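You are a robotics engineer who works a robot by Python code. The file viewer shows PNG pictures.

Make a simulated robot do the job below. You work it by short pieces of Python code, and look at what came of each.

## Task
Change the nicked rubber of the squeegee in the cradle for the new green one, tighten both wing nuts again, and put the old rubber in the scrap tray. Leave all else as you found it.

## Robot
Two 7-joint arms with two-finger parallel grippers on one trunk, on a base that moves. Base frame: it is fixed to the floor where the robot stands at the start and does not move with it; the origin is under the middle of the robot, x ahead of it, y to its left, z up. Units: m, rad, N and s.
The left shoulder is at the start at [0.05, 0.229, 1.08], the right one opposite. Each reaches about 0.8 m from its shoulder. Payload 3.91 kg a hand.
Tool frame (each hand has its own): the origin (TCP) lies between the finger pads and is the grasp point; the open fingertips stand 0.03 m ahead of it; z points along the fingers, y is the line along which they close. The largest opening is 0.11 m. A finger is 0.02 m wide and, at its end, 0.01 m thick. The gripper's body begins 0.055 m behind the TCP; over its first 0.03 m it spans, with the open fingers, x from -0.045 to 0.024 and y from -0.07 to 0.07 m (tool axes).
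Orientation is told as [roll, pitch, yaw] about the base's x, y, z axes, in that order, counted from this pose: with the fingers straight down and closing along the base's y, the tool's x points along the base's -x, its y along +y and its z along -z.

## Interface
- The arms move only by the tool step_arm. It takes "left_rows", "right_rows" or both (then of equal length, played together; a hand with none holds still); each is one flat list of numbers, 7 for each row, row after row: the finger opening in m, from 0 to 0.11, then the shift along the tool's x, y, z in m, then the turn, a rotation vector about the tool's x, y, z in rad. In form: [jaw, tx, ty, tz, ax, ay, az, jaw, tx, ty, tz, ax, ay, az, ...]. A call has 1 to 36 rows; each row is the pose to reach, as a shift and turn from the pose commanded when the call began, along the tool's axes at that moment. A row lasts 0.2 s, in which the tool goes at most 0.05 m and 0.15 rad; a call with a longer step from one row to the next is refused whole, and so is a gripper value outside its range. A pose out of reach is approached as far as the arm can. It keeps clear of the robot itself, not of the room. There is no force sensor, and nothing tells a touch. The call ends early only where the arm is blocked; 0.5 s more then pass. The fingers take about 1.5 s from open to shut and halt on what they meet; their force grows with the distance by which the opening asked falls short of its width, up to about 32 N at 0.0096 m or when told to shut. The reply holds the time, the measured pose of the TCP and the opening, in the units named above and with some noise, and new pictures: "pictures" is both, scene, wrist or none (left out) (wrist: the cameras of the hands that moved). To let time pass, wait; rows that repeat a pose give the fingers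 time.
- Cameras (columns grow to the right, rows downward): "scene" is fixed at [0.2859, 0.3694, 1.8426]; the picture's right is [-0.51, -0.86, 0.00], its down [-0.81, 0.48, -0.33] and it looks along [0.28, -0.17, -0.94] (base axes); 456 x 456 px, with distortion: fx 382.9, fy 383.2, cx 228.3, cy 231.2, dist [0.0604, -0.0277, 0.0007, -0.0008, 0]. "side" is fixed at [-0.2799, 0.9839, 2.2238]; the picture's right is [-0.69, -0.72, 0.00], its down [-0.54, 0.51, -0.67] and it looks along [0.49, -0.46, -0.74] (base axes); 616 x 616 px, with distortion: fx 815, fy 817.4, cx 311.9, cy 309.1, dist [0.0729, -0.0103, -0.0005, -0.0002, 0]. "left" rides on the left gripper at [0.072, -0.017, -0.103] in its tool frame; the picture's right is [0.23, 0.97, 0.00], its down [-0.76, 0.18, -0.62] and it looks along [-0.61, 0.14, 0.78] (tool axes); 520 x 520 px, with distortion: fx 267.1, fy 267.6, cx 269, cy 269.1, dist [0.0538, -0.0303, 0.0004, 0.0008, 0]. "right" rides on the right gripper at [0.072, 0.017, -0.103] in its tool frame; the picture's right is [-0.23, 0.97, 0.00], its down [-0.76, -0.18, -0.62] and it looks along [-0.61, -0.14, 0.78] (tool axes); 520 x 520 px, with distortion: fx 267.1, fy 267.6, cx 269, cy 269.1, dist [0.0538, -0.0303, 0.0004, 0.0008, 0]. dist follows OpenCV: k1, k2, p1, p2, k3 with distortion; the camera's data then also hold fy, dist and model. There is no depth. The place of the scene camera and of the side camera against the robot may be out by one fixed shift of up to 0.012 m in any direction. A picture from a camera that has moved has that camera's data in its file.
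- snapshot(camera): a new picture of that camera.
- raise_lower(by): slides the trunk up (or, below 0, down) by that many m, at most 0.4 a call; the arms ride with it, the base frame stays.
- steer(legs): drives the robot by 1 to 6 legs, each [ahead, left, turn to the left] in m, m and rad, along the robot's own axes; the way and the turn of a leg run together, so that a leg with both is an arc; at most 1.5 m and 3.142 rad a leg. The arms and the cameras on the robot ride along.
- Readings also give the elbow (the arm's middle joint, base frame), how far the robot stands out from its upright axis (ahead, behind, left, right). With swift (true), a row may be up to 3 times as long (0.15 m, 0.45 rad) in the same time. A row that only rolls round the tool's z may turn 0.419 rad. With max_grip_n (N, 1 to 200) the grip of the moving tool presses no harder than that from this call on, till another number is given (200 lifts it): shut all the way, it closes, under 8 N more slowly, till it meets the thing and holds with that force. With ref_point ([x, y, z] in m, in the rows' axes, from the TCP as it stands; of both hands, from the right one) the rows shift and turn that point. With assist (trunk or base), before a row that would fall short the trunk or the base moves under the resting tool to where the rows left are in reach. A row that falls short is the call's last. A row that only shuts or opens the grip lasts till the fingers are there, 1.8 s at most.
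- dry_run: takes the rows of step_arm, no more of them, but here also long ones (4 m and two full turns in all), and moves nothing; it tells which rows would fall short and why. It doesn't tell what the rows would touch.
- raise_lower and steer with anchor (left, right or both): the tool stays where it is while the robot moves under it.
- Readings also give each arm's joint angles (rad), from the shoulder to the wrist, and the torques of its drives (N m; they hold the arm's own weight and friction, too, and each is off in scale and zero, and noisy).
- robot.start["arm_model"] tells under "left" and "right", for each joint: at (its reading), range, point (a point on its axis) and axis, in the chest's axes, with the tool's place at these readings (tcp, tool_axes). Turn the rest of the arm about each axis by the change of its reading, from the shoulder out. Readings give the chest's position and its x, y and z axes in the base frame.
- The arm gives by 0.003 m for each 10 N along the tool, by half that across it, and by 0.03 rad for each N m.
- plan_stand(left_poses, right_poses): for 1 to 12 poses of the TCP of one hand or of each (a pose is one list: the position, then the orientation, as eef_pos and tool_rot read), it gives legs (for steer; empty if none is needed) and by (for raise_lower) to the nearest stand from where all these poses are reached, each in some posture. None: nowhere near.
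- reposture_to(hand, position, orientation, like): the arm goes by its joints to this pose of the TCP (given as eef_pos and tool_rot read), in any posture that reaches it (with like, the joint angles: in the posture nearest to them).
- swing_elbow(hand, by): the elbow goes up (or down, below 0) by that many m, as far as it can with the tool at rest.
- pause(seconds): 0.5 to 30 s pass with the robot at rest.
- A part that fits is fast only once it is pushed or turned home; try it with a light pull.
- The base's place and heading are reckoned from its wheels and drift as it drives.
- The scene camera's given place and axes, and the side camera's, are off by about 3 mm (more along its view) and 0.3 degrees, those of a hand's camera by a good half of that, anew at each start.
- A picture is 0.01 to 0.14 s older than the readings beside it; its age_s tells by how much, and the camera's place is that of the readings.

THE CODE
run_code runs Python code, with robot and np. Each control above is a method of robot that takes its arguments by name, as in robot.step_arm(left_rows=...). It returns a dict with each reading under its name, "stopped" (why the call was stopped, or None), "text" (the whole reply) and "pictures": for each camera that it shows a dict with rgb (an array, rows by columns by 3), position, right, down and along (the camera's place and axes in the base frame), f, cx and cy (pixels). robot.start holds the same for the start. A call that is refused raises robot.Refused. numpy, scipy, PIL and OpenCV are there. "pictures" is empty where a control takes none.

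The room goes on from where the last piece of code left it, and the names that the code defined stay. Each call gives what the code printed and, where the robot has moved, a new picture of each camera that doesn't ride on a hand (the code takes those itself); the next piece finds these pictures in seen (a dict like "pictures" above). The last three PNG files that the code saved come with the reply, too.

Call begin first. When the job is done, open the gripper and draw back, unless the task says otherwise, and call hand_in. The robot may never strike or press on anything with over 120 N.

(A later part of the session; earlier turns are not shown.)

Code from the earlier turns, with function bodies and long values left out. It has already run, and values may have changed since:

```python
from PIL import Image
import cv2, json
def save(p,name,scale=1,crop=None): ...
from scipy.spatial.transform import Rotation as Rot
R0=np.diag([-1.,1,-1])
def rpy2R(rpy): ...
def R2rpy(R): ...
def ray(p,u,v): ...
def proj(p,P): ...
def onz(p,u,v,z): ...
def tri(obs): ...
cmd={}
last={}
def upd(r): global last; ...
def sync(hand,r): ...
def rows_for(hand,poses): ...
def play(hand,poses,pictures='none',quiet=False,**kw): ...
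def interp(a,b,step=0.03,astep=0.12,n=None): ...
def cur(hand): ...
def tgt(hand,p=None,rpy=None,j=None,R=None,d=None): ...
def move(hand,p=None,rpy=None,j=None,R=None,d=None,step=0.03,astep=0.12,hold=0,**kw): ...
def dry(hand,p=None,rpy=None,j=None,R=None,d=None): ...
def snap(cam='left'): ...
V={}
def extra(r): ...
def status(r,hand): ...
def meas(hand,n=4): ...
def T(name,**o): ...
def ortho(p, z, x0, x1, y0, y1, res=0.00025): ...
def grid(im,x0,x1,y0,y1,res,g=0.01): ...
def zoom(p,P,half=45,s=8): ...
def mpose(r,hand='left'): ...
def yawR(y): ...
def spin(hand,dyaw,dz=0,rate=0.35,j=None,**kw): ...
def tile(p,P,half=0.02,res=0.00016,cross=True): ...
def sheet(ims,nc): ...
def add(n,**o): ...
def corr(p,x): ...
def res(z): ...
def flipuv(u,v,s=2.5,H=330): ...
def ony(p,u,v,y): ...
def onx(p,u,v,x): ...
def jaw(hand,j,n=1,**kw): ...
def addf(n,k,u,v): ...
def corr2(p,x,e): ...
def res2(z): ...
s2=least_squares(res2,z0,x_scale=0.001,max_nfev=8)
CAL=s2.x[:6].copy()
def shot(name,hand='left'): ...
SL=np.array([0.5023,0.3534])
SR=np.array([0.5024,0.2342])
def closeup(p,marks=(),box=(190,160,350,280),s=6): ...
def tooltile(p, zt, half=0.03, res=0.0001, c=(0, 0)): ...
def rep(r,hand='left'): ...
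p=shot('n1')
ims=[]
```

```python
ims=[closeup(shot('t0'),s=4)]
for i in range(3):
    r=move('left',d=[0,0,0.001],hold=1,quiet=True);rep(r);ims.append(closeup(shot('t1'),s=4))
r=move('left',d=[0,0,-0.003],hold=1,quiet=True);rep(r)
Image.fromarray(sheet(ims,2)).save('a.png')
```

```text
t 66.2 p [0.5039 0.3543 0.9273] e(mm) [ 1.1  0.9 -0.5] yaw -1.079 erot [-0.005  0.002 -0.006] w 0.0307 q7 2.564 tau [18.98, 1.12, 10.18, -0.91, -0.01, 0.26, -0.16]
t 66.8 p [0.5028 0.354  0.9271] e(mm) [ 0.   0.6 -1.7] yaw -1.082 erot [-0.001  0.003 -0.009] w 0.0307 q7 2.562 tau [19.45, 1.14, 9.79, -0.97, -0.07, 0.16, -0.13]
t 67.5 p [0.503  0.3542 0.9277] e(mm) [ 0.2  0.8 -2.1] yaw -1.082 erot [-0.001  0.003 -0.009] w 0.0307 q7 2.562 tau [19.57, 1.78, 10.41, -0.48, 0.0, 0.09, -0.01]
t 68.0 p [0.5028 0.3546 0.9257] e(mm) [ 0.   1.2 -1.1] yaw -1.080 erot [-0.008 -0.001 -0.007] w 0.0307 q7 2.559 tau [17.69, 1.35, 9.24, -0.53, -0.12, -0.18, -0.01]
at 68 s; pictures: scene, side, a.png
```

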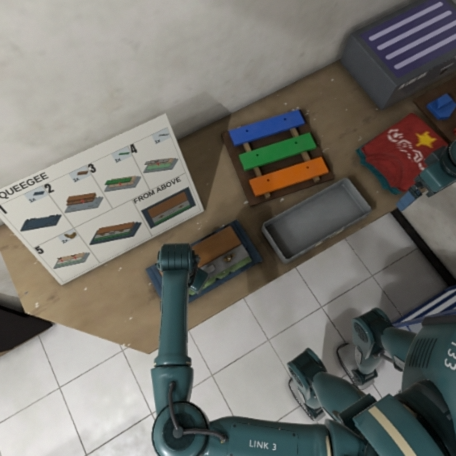

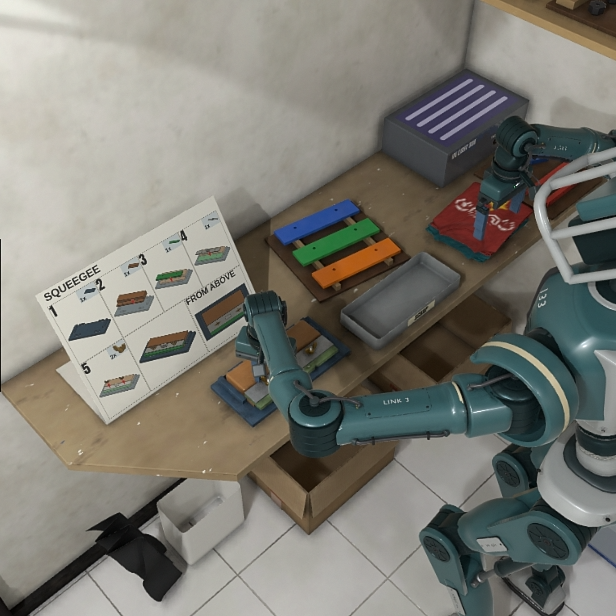

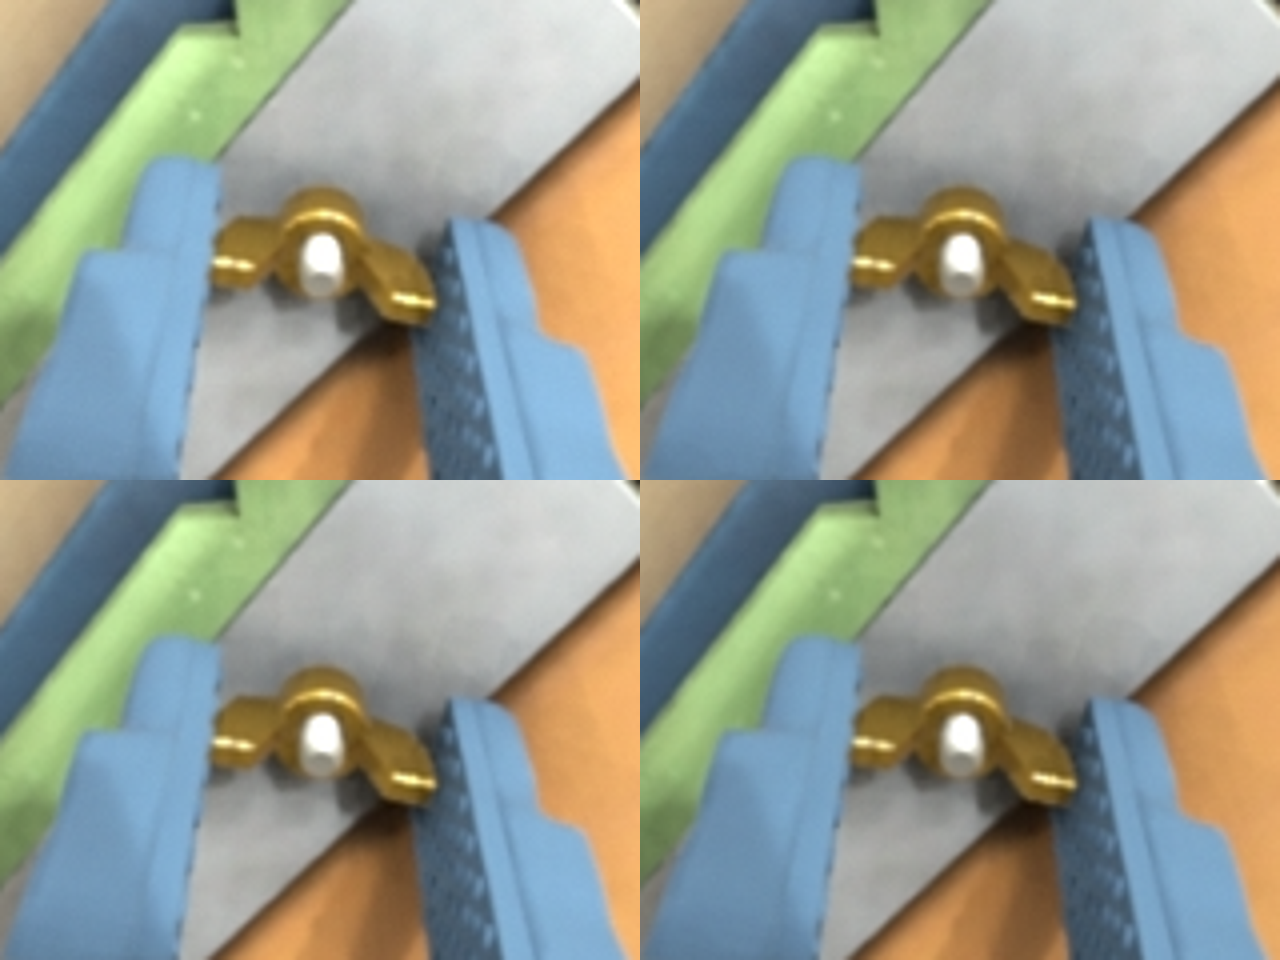

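```python
def regrip(back,openw=0.042):
    jaw('left',openw,quiet=True)
    spin('left',back,rate=0.4,quiet=True)
    play('left',[cur('left')],quiet=True)
    return jaw('left',0.0,quiet=True)
def pulltest(h=0.003):
    z0=last['left_eef_pos'][2]
    r=move('left',d=[0,0,h],step=0.0015,hold=1,quiet=True)
    e=r['left_eef_pos'][2]-cmd['left']['p'][2];t=r['left_joint torques']
    print('   pull: z0',z0,'z',r['left_eef_pos'][2],'e %.1f'%(e*1000),t[0],t[2],'w',r['left_gripper_width'])
    p=shot('pull')
    return e,t,p
turned=5.2
move('left',[0.503,0.3536,0.9265],quiet=True)
r=regrip(-np.pi);rep(r)
r=spin('left',np.pi-(5.21-np.pi),rate=0.2,quiet=True);rep(r);turned=2*np.pi
ims=[]
for i in range(4):
    e,t,p=pulltest();ims.append(closeup(p,s=4))
    if e>-0.0011 and t[0]<18: print('free?');break
    move('left',d=[0,0,-0.003],quiet=True)
    r=regrip(-np.pi);rep(r)
    r=spin('left',np.pi,dz=0.0005,rate=0.25,quiet=True);rep(r);turned+=np.pi
print(turned/2/np.pi)
Image.fromarray(sheet(ims,2)).save('a.png')
```

```text
t 72.6 p [0.503  0.3542 0.9265] e(mm) [0.  0.6 0. ] yaw 2.063 erot [-0.001  0.005 -0.005] w 0.0308 q7 -0.579 tau [16.58, 1.4, 8.05, -0.56, 0.0, -0.07, -0.06]
t 74.2 p [0.5029 0.3543 0.9266] e(mm) [-0.1  0.7  0.1] yaw 3.138 erot [-0.004  0.001 -0.004] w 0.0308 q7 0.494 tau [16.31, 2.17, 8.53, -0.65, -0.14, -0.05, -0.03]
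   pull: z0 0.9266 z 0.9269 e -2.6 19.23 9.59 w 0.0308
t 79.6 p [0.503  0.3549 0.9275] e(mm) [0.  1.3 1. ] yaw 0.000 erot [-0.005  0.007  0.   ] w 0.0307 q7 -2.648 tau [16.12, 2.04, 8.33, -0.59, -0.04, -0.24, -0.06]
t 83.0 p [0.5036 0.3549 0.928 ] e(mm) [0.6 1.3 1. ] yaw 3.140 erot [-0.001  0.    -0.002] w 0.0307 q7 0.49 tau [15.52, 1.46, 8.23, 0.21, 0.41, 0.04, -0.02]
   pull: z0 0.928 z 0.9276 e -2.4 19.45 9.67 w 0.0307
t 88.6 p [0.5041 0.3544 0.9268] e(mm) [ 1.1  0.8 -0.2] yaw -0.003 erot [-0.003  0.008 -0.003] w 0.0309 q7 -2.651 tau [16.54, 2.9, 8.25, -0.42, -0.12, 0.01, -0.08]
t 92.0 p [0.5027 0.354  0.9277] e(mm) [-0.3  0.4  0.2] yaw 3.143 erot [-0.002  0.003  0.001] w 0.0309 q7 0.492 tau [16.22, 2.66, 8.49, -0.11, -0.14, -0.1, -0.1]
   pull: z0 0.9277 z 0.9287 e -1.8 19.87 10.39 w 0.0309
t 97.9 p [0.504  0.3544 0.9281] e(mm) [1.  0.8 0.6] yaw -0.002 erot [ 0.     0.    -0.002] w 0.0307 q7 -2.648 tau [16.35, 2.31, 8.01, -0.11, 0.02, -0.03, -0.07]
t 101.3 p [0.5036 0.3538 0.9287] e(mm) [0.6 0.2 0.7] yaw 3.139 erot [-0.002  0.002 -0.003] w 0.0307 q7 0.49 tau [15.93, 2.19, 7.85, -0.75, -0.08, 0.26, -0.12]
   pull: z0 0.9287 z 0.929 e -2.0 19.58 9.6 w 0.0307
t 107.0 p [0.5031 0.3549 0.9287] e(mm) [0.1 1.3 0.7] yaw -0.002 erot [-0.001  0.008 -0.002] w 0.0308 q7 -2.653 tau [16.58, 2.33, 8.05, -0.24, 0.02, -0.07, -0.12]
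t 110.4 p [0.502  0.3537 0.9282] e(mm) [-1.   0.1 -0.3] yaw -3.143 erot [-0.002  0.003 -0.001] w 0.0308 q7 0.496 tau [16.75, 1.29, 9.17, -0.37, -0.09, -0.53, 0.03]
3.0
at 110 s; pictures: scene, side, a.png
```

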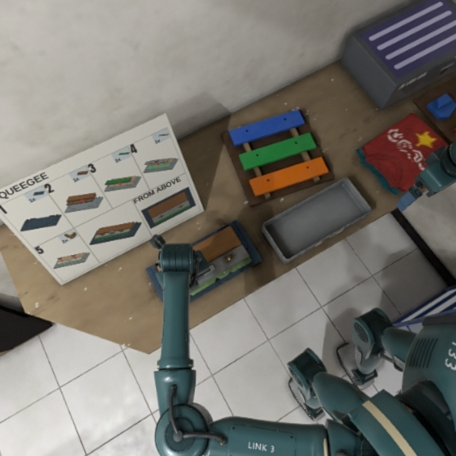

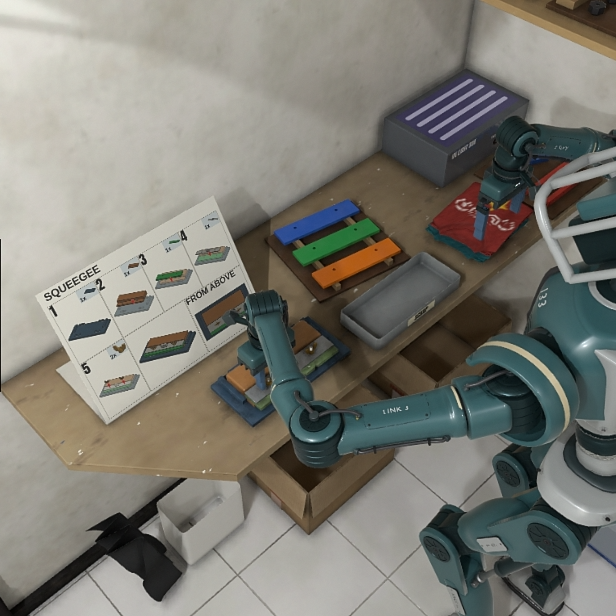

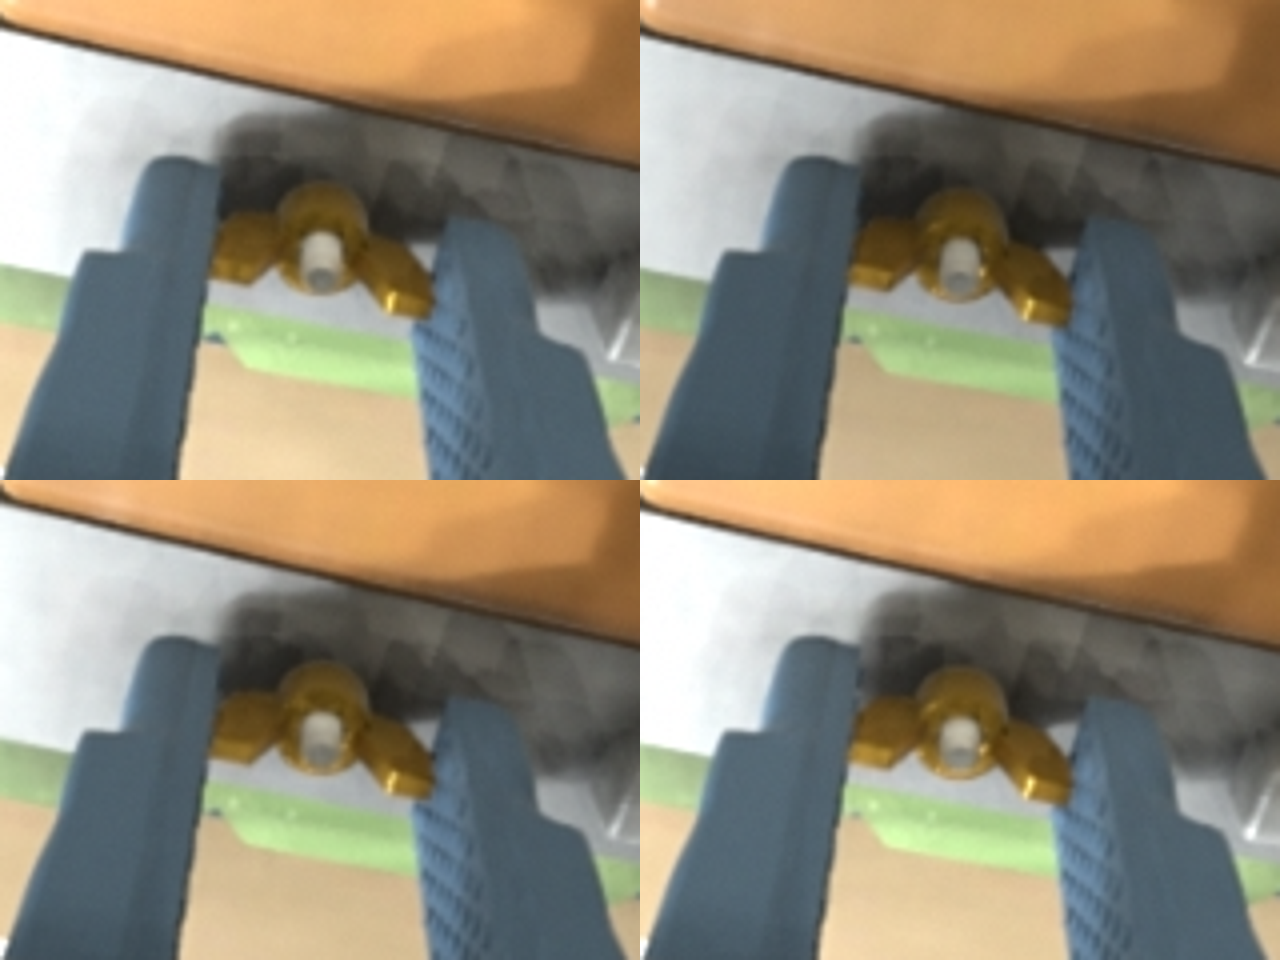

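```python
def unscrew(n,dz=0.0005):
    global turned
    ims=[];free=False
    for i in range(n):
        e,t,p=pulltest();ims.append(closeup(p,s=3))
        if e>-0.0012 and t[0]<18.3: print('free?');free=True;break
        move('left',d=[0,0,-0.003],quiet=True)
        r=regrip(-np.pi)
        if not 0.029<r['left_gripper_width']<0.033: rep(r);print('odd width');ims.append(closeup(shot('x'),s=3));break
        r=spin('left',np.pi,dz=dz,rate=0.3,quiet=True);turned+=np.pi;print(turned/2/np.pi,end=' ');rep(r)
    Image.fromarray(sheet(ims,3)).save('a.png')
    return free
unscrew(9)
```

```text
pull: z0 0.9282 z 0.9296 e -1.9 19.12 9.96 w 0.0308
3.5 t 119.1 p [0.503  0.3544 0.928 ] e(mm) [ 0.   0.8 -1. ] yaw 3.141 erot [-0.003  0.004 -0.001] w 0.0307 q7 0.482 tau [15.23, 2.95, 7.72, 0.37, 0.36, 0.07, -0.04]
   pull: z0 0.928 z 0.9295 e -2.5 19.54 9.95 w 0.0307
4.0 t 127.6 p [0.5025 0.3556 0.9289] e(mm) [-0.5  2.  -0.6] yaw 3.141 erot [-0.001  0.004 -0.001] w 0.0305 q7 0.482 tau [16.64, 3.38, 8.82, 0.57, -0.17, -0.55, -0.03]
   pull: z0 0.9289 z 0.9313 e -1.2 19.32 9.5 w 0.0305
4.5 t 136.4 p [0.5036 0.3548 0.9302] e(mm) [0.6 1.2 0.2] yaw 3.141 erot [-0.001  0.007 -0.001] w 0.0309 q7 0.48 tau [16.26, 3.33, 8.11, 0.25, -0.11, -0.08, 0.0]
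   pull: z0 0.9302 z 0.9319 e -1.1 16.99 8.17 w 0.0309
free?
at 137 s; pictures: scene, side, a.png
```

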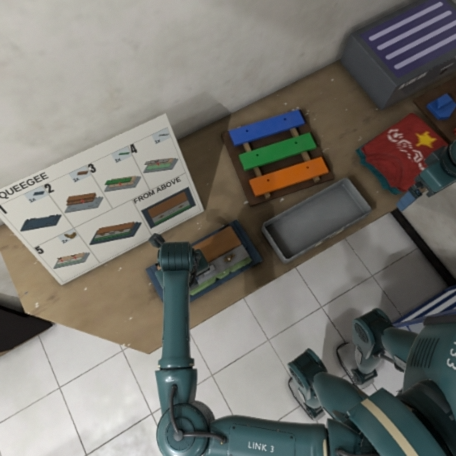

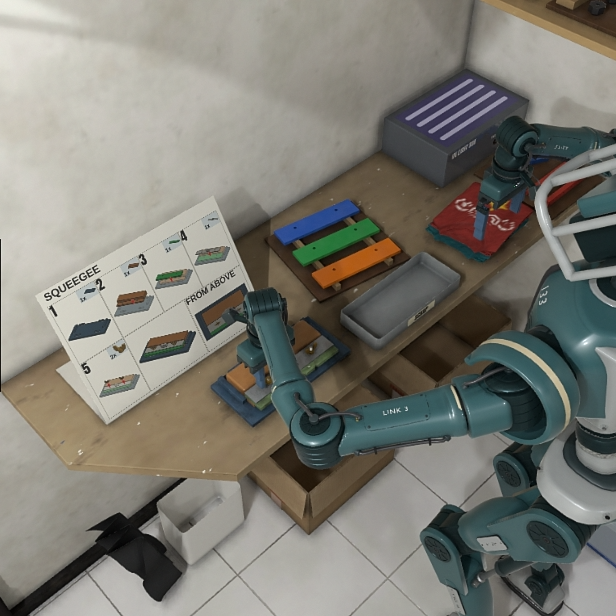

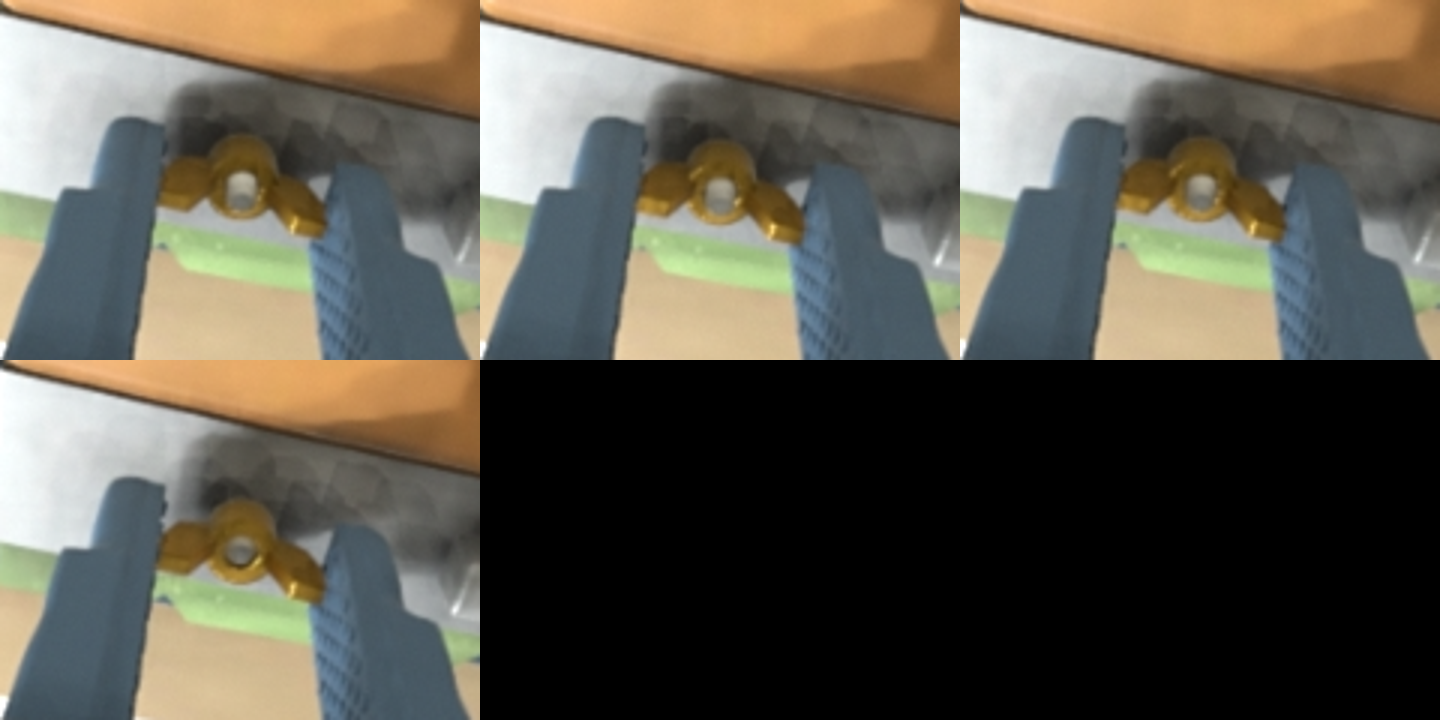

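```python
ims=[]
for i in range(6):
    r=move('left',d=[0,0,0.003],step=0.0015,hold=1,quiet=True);rep(r);ims.append(closeup(shot('up%d'%i),box=(190,140,350,280),s=3))
    if r['left_joint torques'][0]>19: print('resist');break
Image.fromarray(sheet(ims,3)).save('a.png')
```

```text
t 138.2 p [0.5034 0.3544 0.9357] e(mm) [ 0.4  0.8 -0.3] yaw 3.138 erot [ 0.     0.005 -0.004] w 0.0309 q7 0.482 tau [16.56, 3.26, 8.27, 0.09, -0.1, -0.06, -0.09]
t 139.1 p [0.5025 0.3544 0.9392] e(mm) [-0.5  0.8  0.2] yaw 3.139 erot [ 0.001  0.004 -0.003] w 0.0309 q7 0.483 tau [16.75, 3.47, 8.1, 0.17, -0.07, -0.06, -0.05]
t 140.0 p [0.5037 0.3541 0.9413] e(mm) [ 0.7  0.5 -0.7] yaw 3.139 erot [ 0.001  0.004 -0.003] w 0.0309 q7 0.483 tau [16.98, 3.07, 8.24, 0.09, -0.08, 0.02, -0.11]
t 140.9 p [0.5032 0.354  0.9439] e(mm) [ 0.2  0.4 -1.1] yaw 3.139 erot [ 0.001  0.004 -0.003] w 0.0309 q7 0.483 tau [16.98, 3.17, 8.3, 0.03, -0.03, 0.0, -0.06]
t 141.8 p [0.5024 0.3545 0.948 ] e(mm) [-0.6  0.9  0. ] yaw 3.139 erot [ 0.001  0.004 -0.003] w 0.0309 q7 0.485 tau [16.52, 3.38, 8.08, -0.09, -0.1, -0.04, -0.1]
t 142.7 p [0.5029 0.3546 0.9513] e(mm) [-0.1  1.   0.3] yaw 3.139 erot [ 0.001  0.004 -0.003] w 0.0309 q7 0.485 tau [16.75, 3.26, 8.53, -0.2, -0.04, -0.06, -0.1]
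at 143 s; pictures: scene, side, a.png
```

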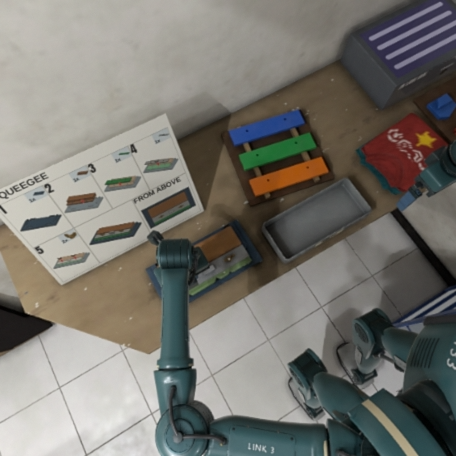

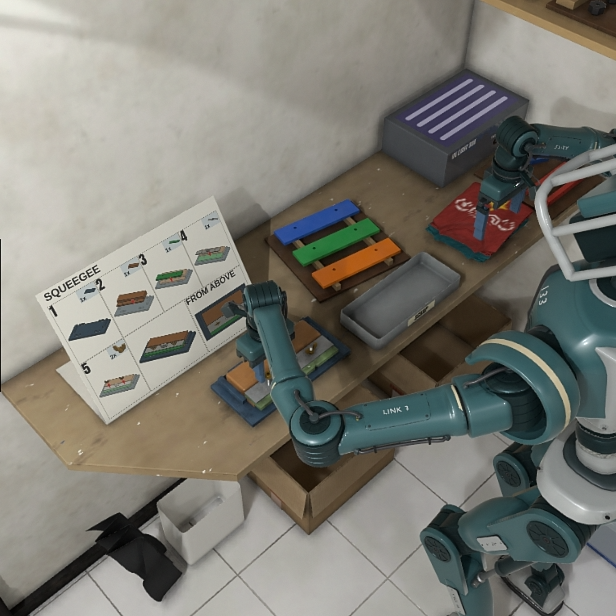

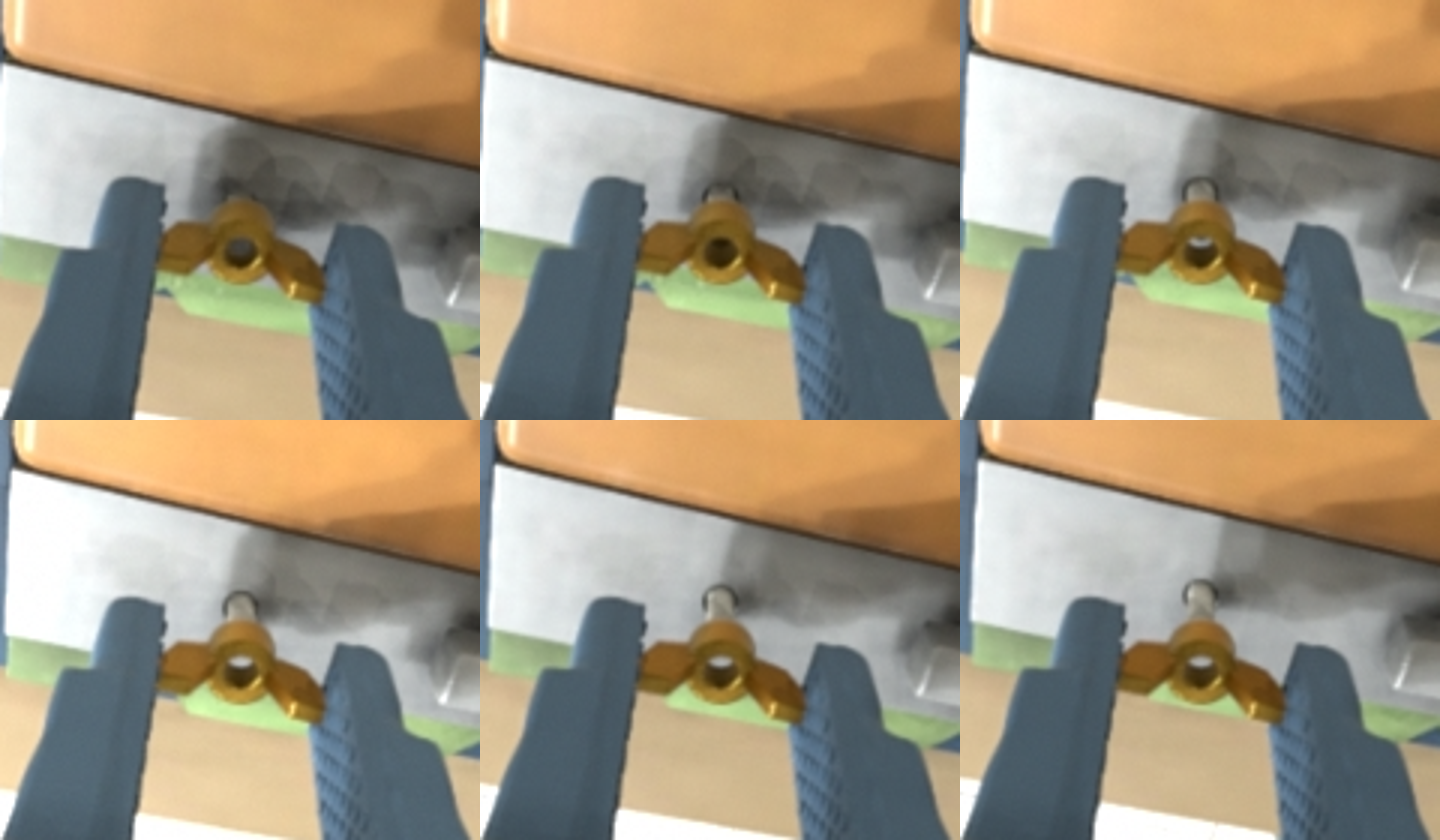

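```python
r=move('left',d=[0,0,0.02],quiet=True)
spin('left',-np.pi,quiet=True)
im=grid(ortho(robot.start['pictures']['side'],0.853,0.35,0.95,-0.3,0.85,0.0008),0.35,0.95,-0.3,0.85,0.0008,0.05)
Image.fromarray(im).save('a.png')
for P in ([0.47,0.50,0.90],[0.54,0.50,0.90],[0.55,0.58,0.90]): dry('left',P)
```

```text
left hand would fall short: row 4 (row 4: joint 7 at its end (1 is at the shoulder); short by 0.009 m and 0.0 rad; another posture of the arm reaches the last pose; with assist the robot looks for a place from which the rows are in reach)
left hand would fall short: row 3, 4 (row 3: joint 7 at its end (1 is at the shoulder); short by 0.006 m and 0.0 rad; another posture of the arm reaches the last pose; with assist the robot looks for a place from which the rows are in reach)
left hand would fall short: row 3, 4, 5 (row 3: joint 7 at its end (1 is at the shoulder); short by 0.03 m and 0.0 rad; the last pose is in reach with the trunk moved by -0.1 m; with assist the robot looks for a place from which the rows are in reach)
at 146 s; pictures: scene, side, a.png
```

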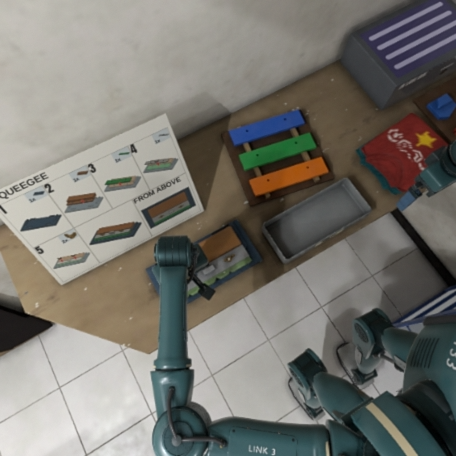

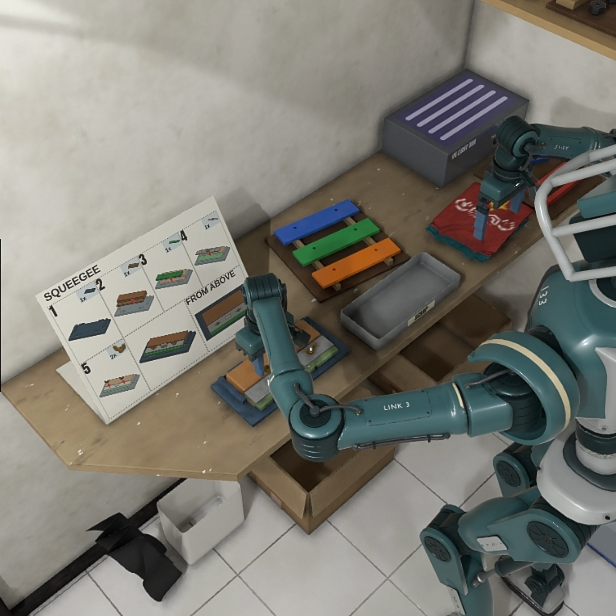

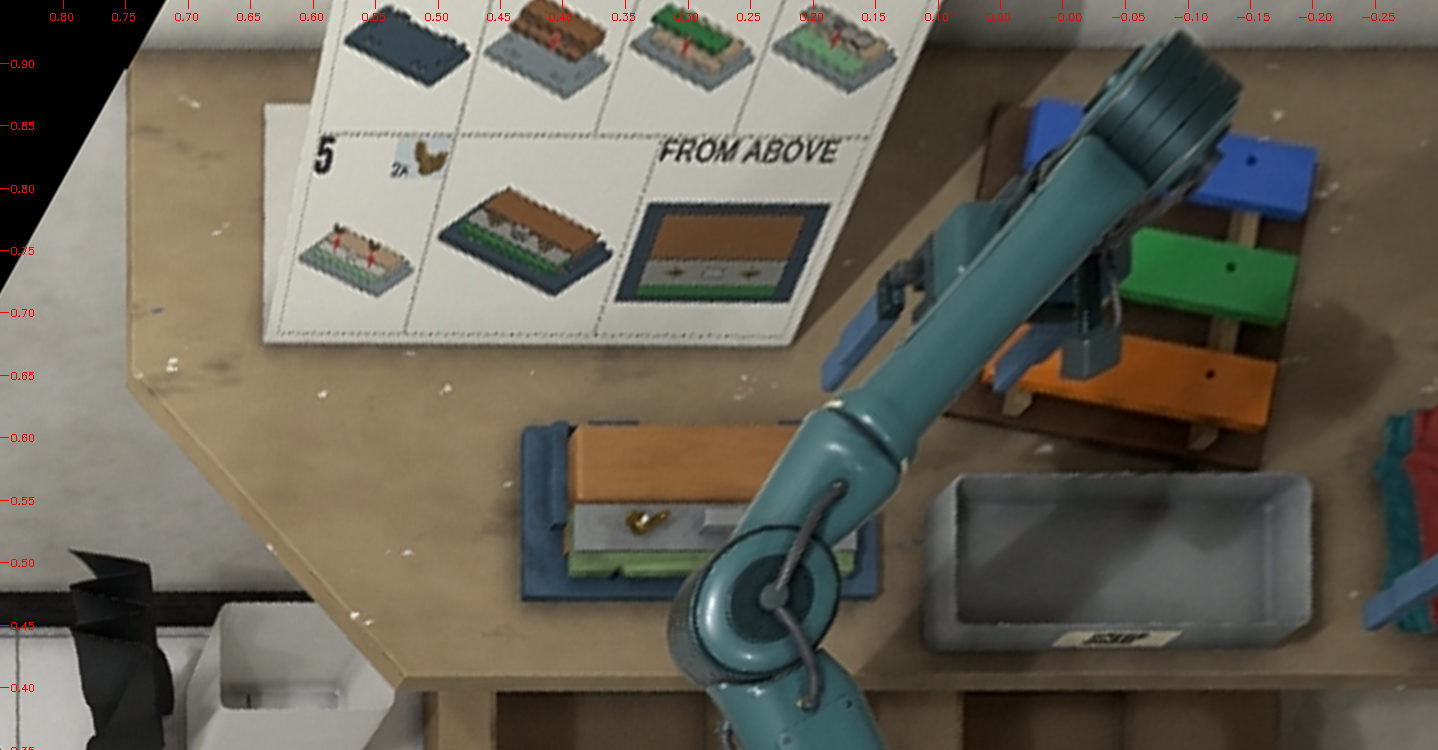

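```python
def descend(zs,hand='left',eth=0.0016,verbose=True):
    prev=None
    for z in zs:
        P=cmd[hand]['p'].copy();P[2]=z
        r=move(hand,P,hold=1,quiet=True,step=0.004); e=r[hand+'_eef_pos'][2]-z;t=r[hand+'_joint torques']
        if verbose: print('  z %.4f'%z,r[hand+'_eef_pos'],'e %.1f'%(e*1000),t[0],t[2])
        if e>eth: return True
    return False
spin('left',np.pi/2,quiet=True)
move('left',[0.57,0.50,0.96])
move('left',[0.57,0.50,0.897],step=0.015,hold=1)
descend(np.arange(0.894,0.885,-0.001))
Image.fromarray(closeup(shot('pl'),box=(190,140,350,280),s=5)).save('a.png')
```

```text
t 149.0 left pos [0.5713 0.5001 0.9597] rot [0.002 0.004 1.57 ] w 0.0309 err [ 0.0013  0.0001 -0.0003] stopped None ["left joints allow a turn about the tool's z of: [1.222, -4.712]"]
   q [1.419, 0.799, -1.323, 0.668, -1.742, 1.576, -1.716] tau [19.1, 2.36, 4.44, -0.02, -0.12, -0.14, -0.14]
t 150.3 left pos [0.5705 0.4991 0.8958] rot [0.004 0.004 1.57 ] w 0.0309 err [ 0.0005 -0.0009 -0.0012] stopped None ["left joints allow a turn about the tool's z of: [1.222, -4.712]"]
   q [1.309, 0.757, -1.323, 0.593, -1.728, 1.456, -1.749] tau [19.54, 3.58, 4.1, 0.14, -0.08, -0.07, -0.03]
  z 0.8940 [0.571, 0.5001, 0.8926] e -1.4 19.17 4.1
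  z 0.8930 [0.5701, 0.4999, 0.892] e -1.0 19.12 3.98
  z 0.8920 [0.57, 0.4993, 0.8907] e -1.3 19.22 4.34
  z 0.8910 [0.5703, 0.4994, 0.8904] e -0.6 19.11 4.22
  z 0.8900 [0.5702, 0.4992, 0.8899] e -0.1 19.18 4.1
  z 0.8890 [0.5702, 0.4991, 0.8899] e 0.9 19.42 4.12
  z 0.8880 [0.5698, 0.4995, 0.8874] e -0.6 18.92 3.87
  z 0.8870 [0.5698, 0.4995, 0.8872] e 0.2 18.54 3.84
  z 0.8860 [0.5698, 0.4995, 0.8872] e 1.2 17.1 3.24
  z 0.8850 [0.5698, 0.4995, 0.8872] e 2.2 15.84 2.77
at 155 s; pictures: scene, side, a.png
```

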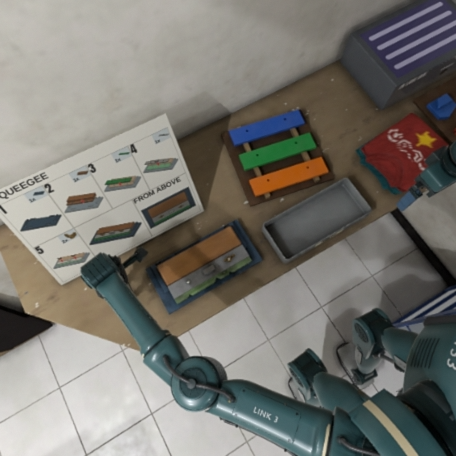

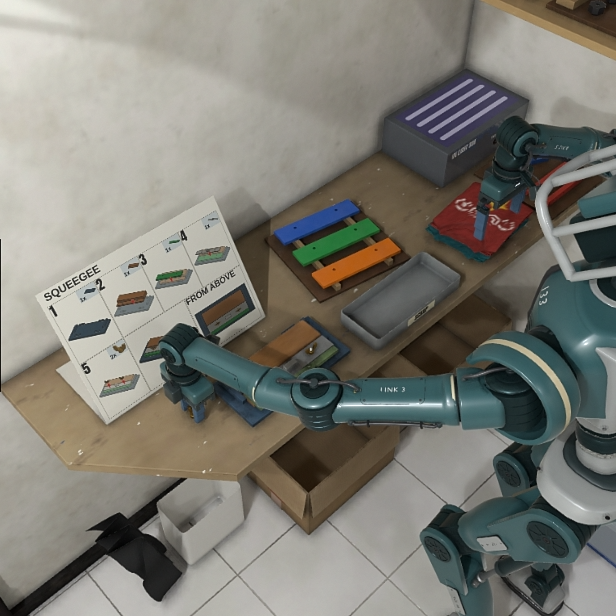

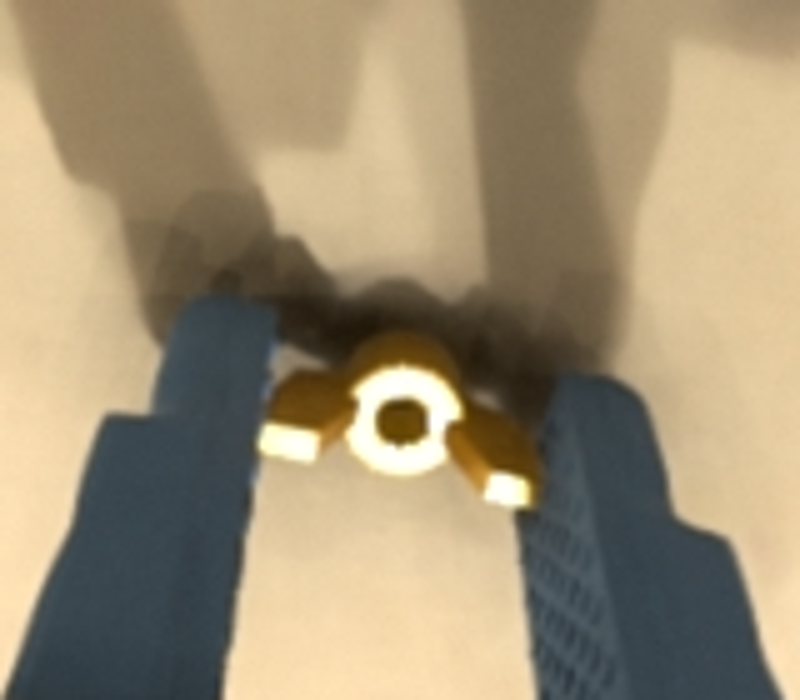

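```python
move('left',[0.57,0.50,0.8868],hold=1,quiet=True)
for j in (0.026,0.030,0.034,0.045): jaw('left',j,quiet=True)
p=shot('nutL_park');a=closeup(p,box=(190,140,350,280),s=4)
NL=dict(p=cmd['left']['p'].copy(),yaw=np.pi/2)
move('left',[0.57,0.50,0.96],step=0.015,quiet=True);b=closeup(shot('x'),box=(190,140,350,280),s=4)
move('left',[*SR,0.96],quiet=True);spin('left',-np.pi/2,quiet=True)
move('left',[0.5028,0.2345,0.9258],[0,0,0],step=0.008,hold=2)
p=shot('n0')
Image.fromarray(np.hstack([a,b])).save('a.png')
Image.fromarray(tooltile(p,p['tp'][2]-0.908)).save('b.png')
```

```text
t 165.3 left pos [0.5029 0.2351 0.9259] rot [ 0.     0.004 -0.003] w 0.0449 err [0.0001 0.0006 0.0001] stopped None ["left joints allow a turn about the tool's z of: [0.524, -5.411]"]
   q [1.312, 0.78, -1.428, 1.574, -1.751, 1.534, -2.356] tau [18.54, 2.4, 8.32, 0.11, -0.03, 0.04, -0.03]
at 165 s; pictures: scene, side, a.png, b.png
```

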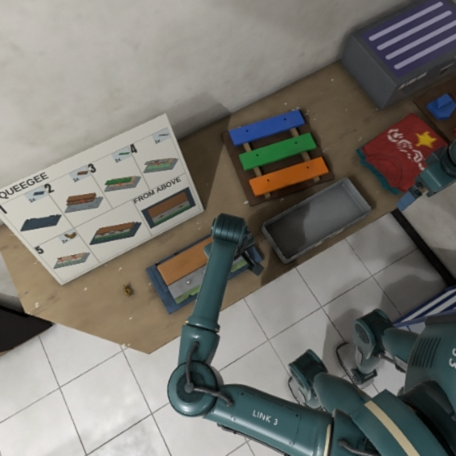

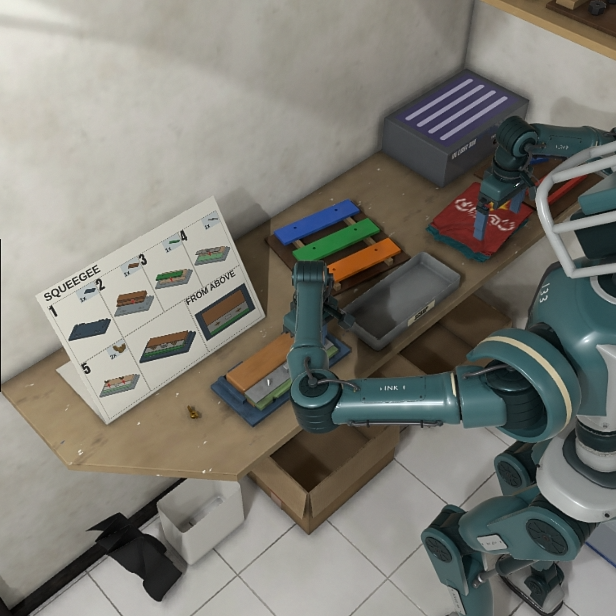

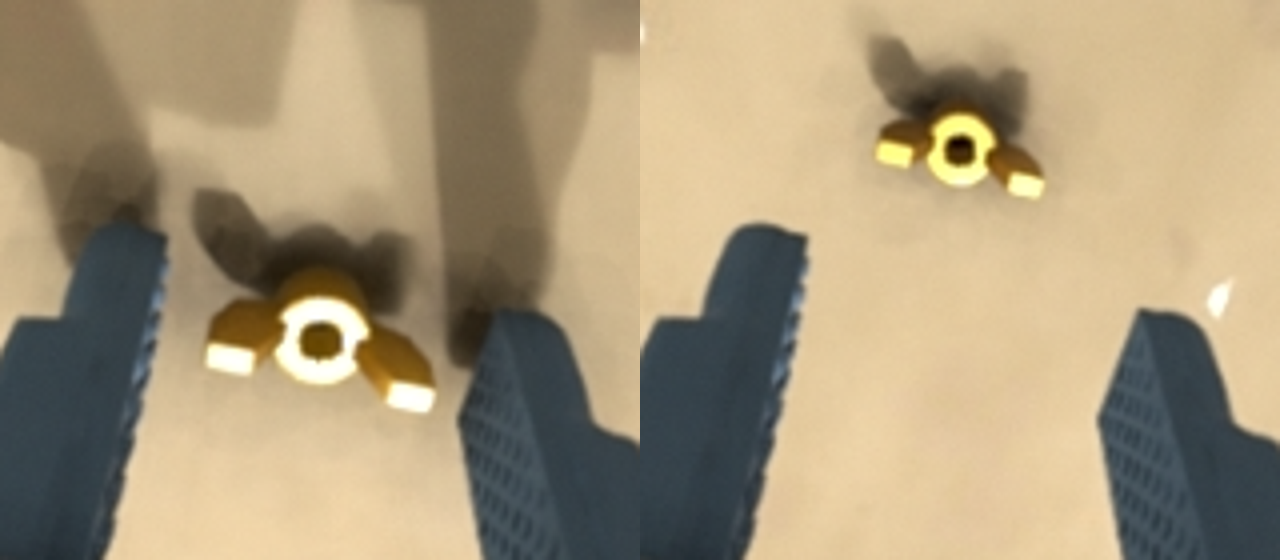

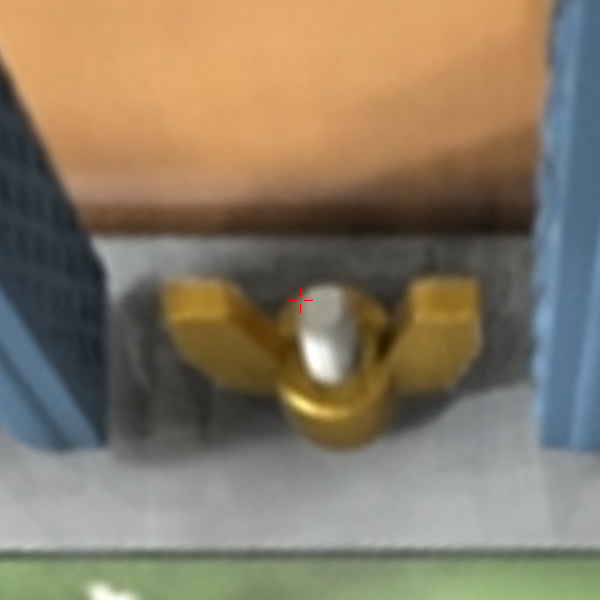

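```python
move('left',[0.5028,0.2336,0.9255],hold=1,quiet=True)
r=jaw('left',0.0,quiet=True);rep(r)
V['refR']=shot('refR')
ims=[closeup(V['refR'],s=4)]
def t7(n=3):
    v=[]
    for i in range(n):
        r=robot.pause(seconds=0.5);upd(r);v.append(r['left_joint torques'][6])
    return float(np.mean(v))
print(t7())
dy=0
for i in range(4):
    r=spin('left',-0.02,quiet=True);dy-=0.02;rep(r);t=t7(2);print('  t7',t)
    if t<-0.35:break
ims.append(closeup(shot('x'),s=4))
for i in range(8):
    r=spin('left',0.03,quiet=True);dy+=0.03;rep(r);print('  t7',t7(2))
ims.append(closeup(shot('x'),s=4))
r=spin('left',np.pi-dy,dz=0.0005,rate=0.25,quiet=True);rep(r);turned=np.pi
ims.append(closeup(shot('x'),s=4))
Image.fromarray(sheet(ims,2)).save('a.png')
```

```text
t 166.6 p [0.502  0.2341 0.9257] e(mm) [-0.8  0.5  0.2] yaw -0.003 erot [ 0.002  0.004 -0.003] w 0.0309 q7 -2.354 tau [18.15, 1.63, 8.08, 0.31, 0.01, -0.09, 0.01]
-0.09666666666666666
t 168.6 p [0.502  0.2341 0.9257] e(mm) [-0.8  0.5  0.2] yaw -0.012 erot [0.002 0.003 0.008] w 0.0309 q7 -2.367 tau [16.85, 1.51, 6.92, 0.12, -0.01, -0.12, -0.27]
  t7 -0.21
t 170.0 p [0.502  0.2341 0.9257] e(mm) [-0.8  0.5  0.2] yaw -0.032 erot [0.003 0.004 0.008] w 0.0309 q7 -2.386 tau [17.07, 1.87, 6.54, 0.32, 0.05, -0.13, -0.31]
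  t7 -0.23
t 171.4 p [0.502  0.2341 0.9257] e(mm) [-0.8  0.5  0.2] yaw -0.051 erot [0.    0.005 0.009] w 0.0309 q7 -2.407 tau [16.87, 1.69, 6.74, 0.01, 0.0, -0.14, -0.3]
  t7 -0.23500000000000001
t 172.9 p [0.502  0.2341 0.9257] e(mm) [-0.8  0.5  0.2] yaw -0.078 erot [0.001 0.005 0.002] w 0.0309 q7 -2.433 tau [17.46, 2.25, 7.64, 0.1, -0.04, 0.0, -0.29]
  t7 -0.17
t 174.3 p [0.502  0.2341 0.9257] e(mm) [-0.8  0.5  0.2] yaw -0.061 erot [ 0.001  0.004 -0.011] w 0.0309 q7 -2.414 tau [17.56, 1.75, 8.43, 0.07, -0.03, 0.02, 0.11]
  t7 -0.005
t 175.7 p [0.502  0.2341 0.9257] e(mm) [-0.8  0.5  0.2] yaw -0.026 erot [ 0.002  0.001 -0.006] w 0.0309 q7 -2.381 tau [17.2, 1.75, 8.45, -0.1, -0.09, 0.08, 0.05]
  t7 -0.010000000000000002
t 177.1 p [0.502  0.2341 0.9257] e(mm) [-0.8  0.5  0.2] yaw 0.001 erot [ 0.003  0.003 -0.009] w 0.0309 q7 -2.354 tau [17.3, 1.9, 8.22, -0.27, -0.05, 0.02, 0.1]
  t7 -0.025
t 178.5 p [0.502  0.2341 0.9257] e(mm) [-0.8  0.5  0.2] yaw 0.032 erot [ 0.002  0.003 -0.008] w 0.0309 q7 -2.321 tau [17.14, 2.04, 8.79, -0.01, -0.08, 0.03, 0.04]
  t7 -0.015
t 179.9 p [0.502  0.2341 0.9257] e(mm) [-0.8  0.5  0.2] yaw 0.058 erot [ 0.002  0.003 -0.012] w 0.0309 q7 -2.297 tau [17.3, 1.84, 8.52, -0.14, -0.05, 0.0, 0.08]
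  t7 0.0
t 181.3 p [0.502  0.234  0.9257] e(mm) [-0.8  0.4  0.2] yaw 0.089 erot [ 0.001  0.003 -0.011] w 0.0309 q7 -2.267 tau [17.68, 1.95, 8.5, -0.19, -0.07, 0.04, 0.11]
  t7 0.035
t 182.7 p [0.502  0.234  0.9257] e(mm) [-0.8  0.4  0.2] yaw 0.119 erot [ 0.001  0.005 -0.011] w 0.0309 q7 -2.238 tau [17.25, 2.21, 8.5, -0.19, -0.09, 0.01, 0.1]
  t7 -0.025
t 184.1 p [0.502  0.234  0.9257] e(mm) [-0.8  0.4  0.2] yaw 0.148 erot [ 0.     0.004 -0.012] w 0.0309 q7 -2.206 tau [17.29, 2.17, 8.62, 0.24, -0.1, 0.0, 0.1]
  t7 0.015000000000000001
t 188.2 p [0.5021 0.2343 0.9261] e(mm) [-0.7  0.7  0.1] yaw 3.137 erot [-0.002  0.005 -0.005] w 0.0309 q7 0.763 tau [16.97, 2.29, 8.45, 0.17, -0.17, 0.05, 0.03]
at 188 s; pictures: scene, side, a.png
```

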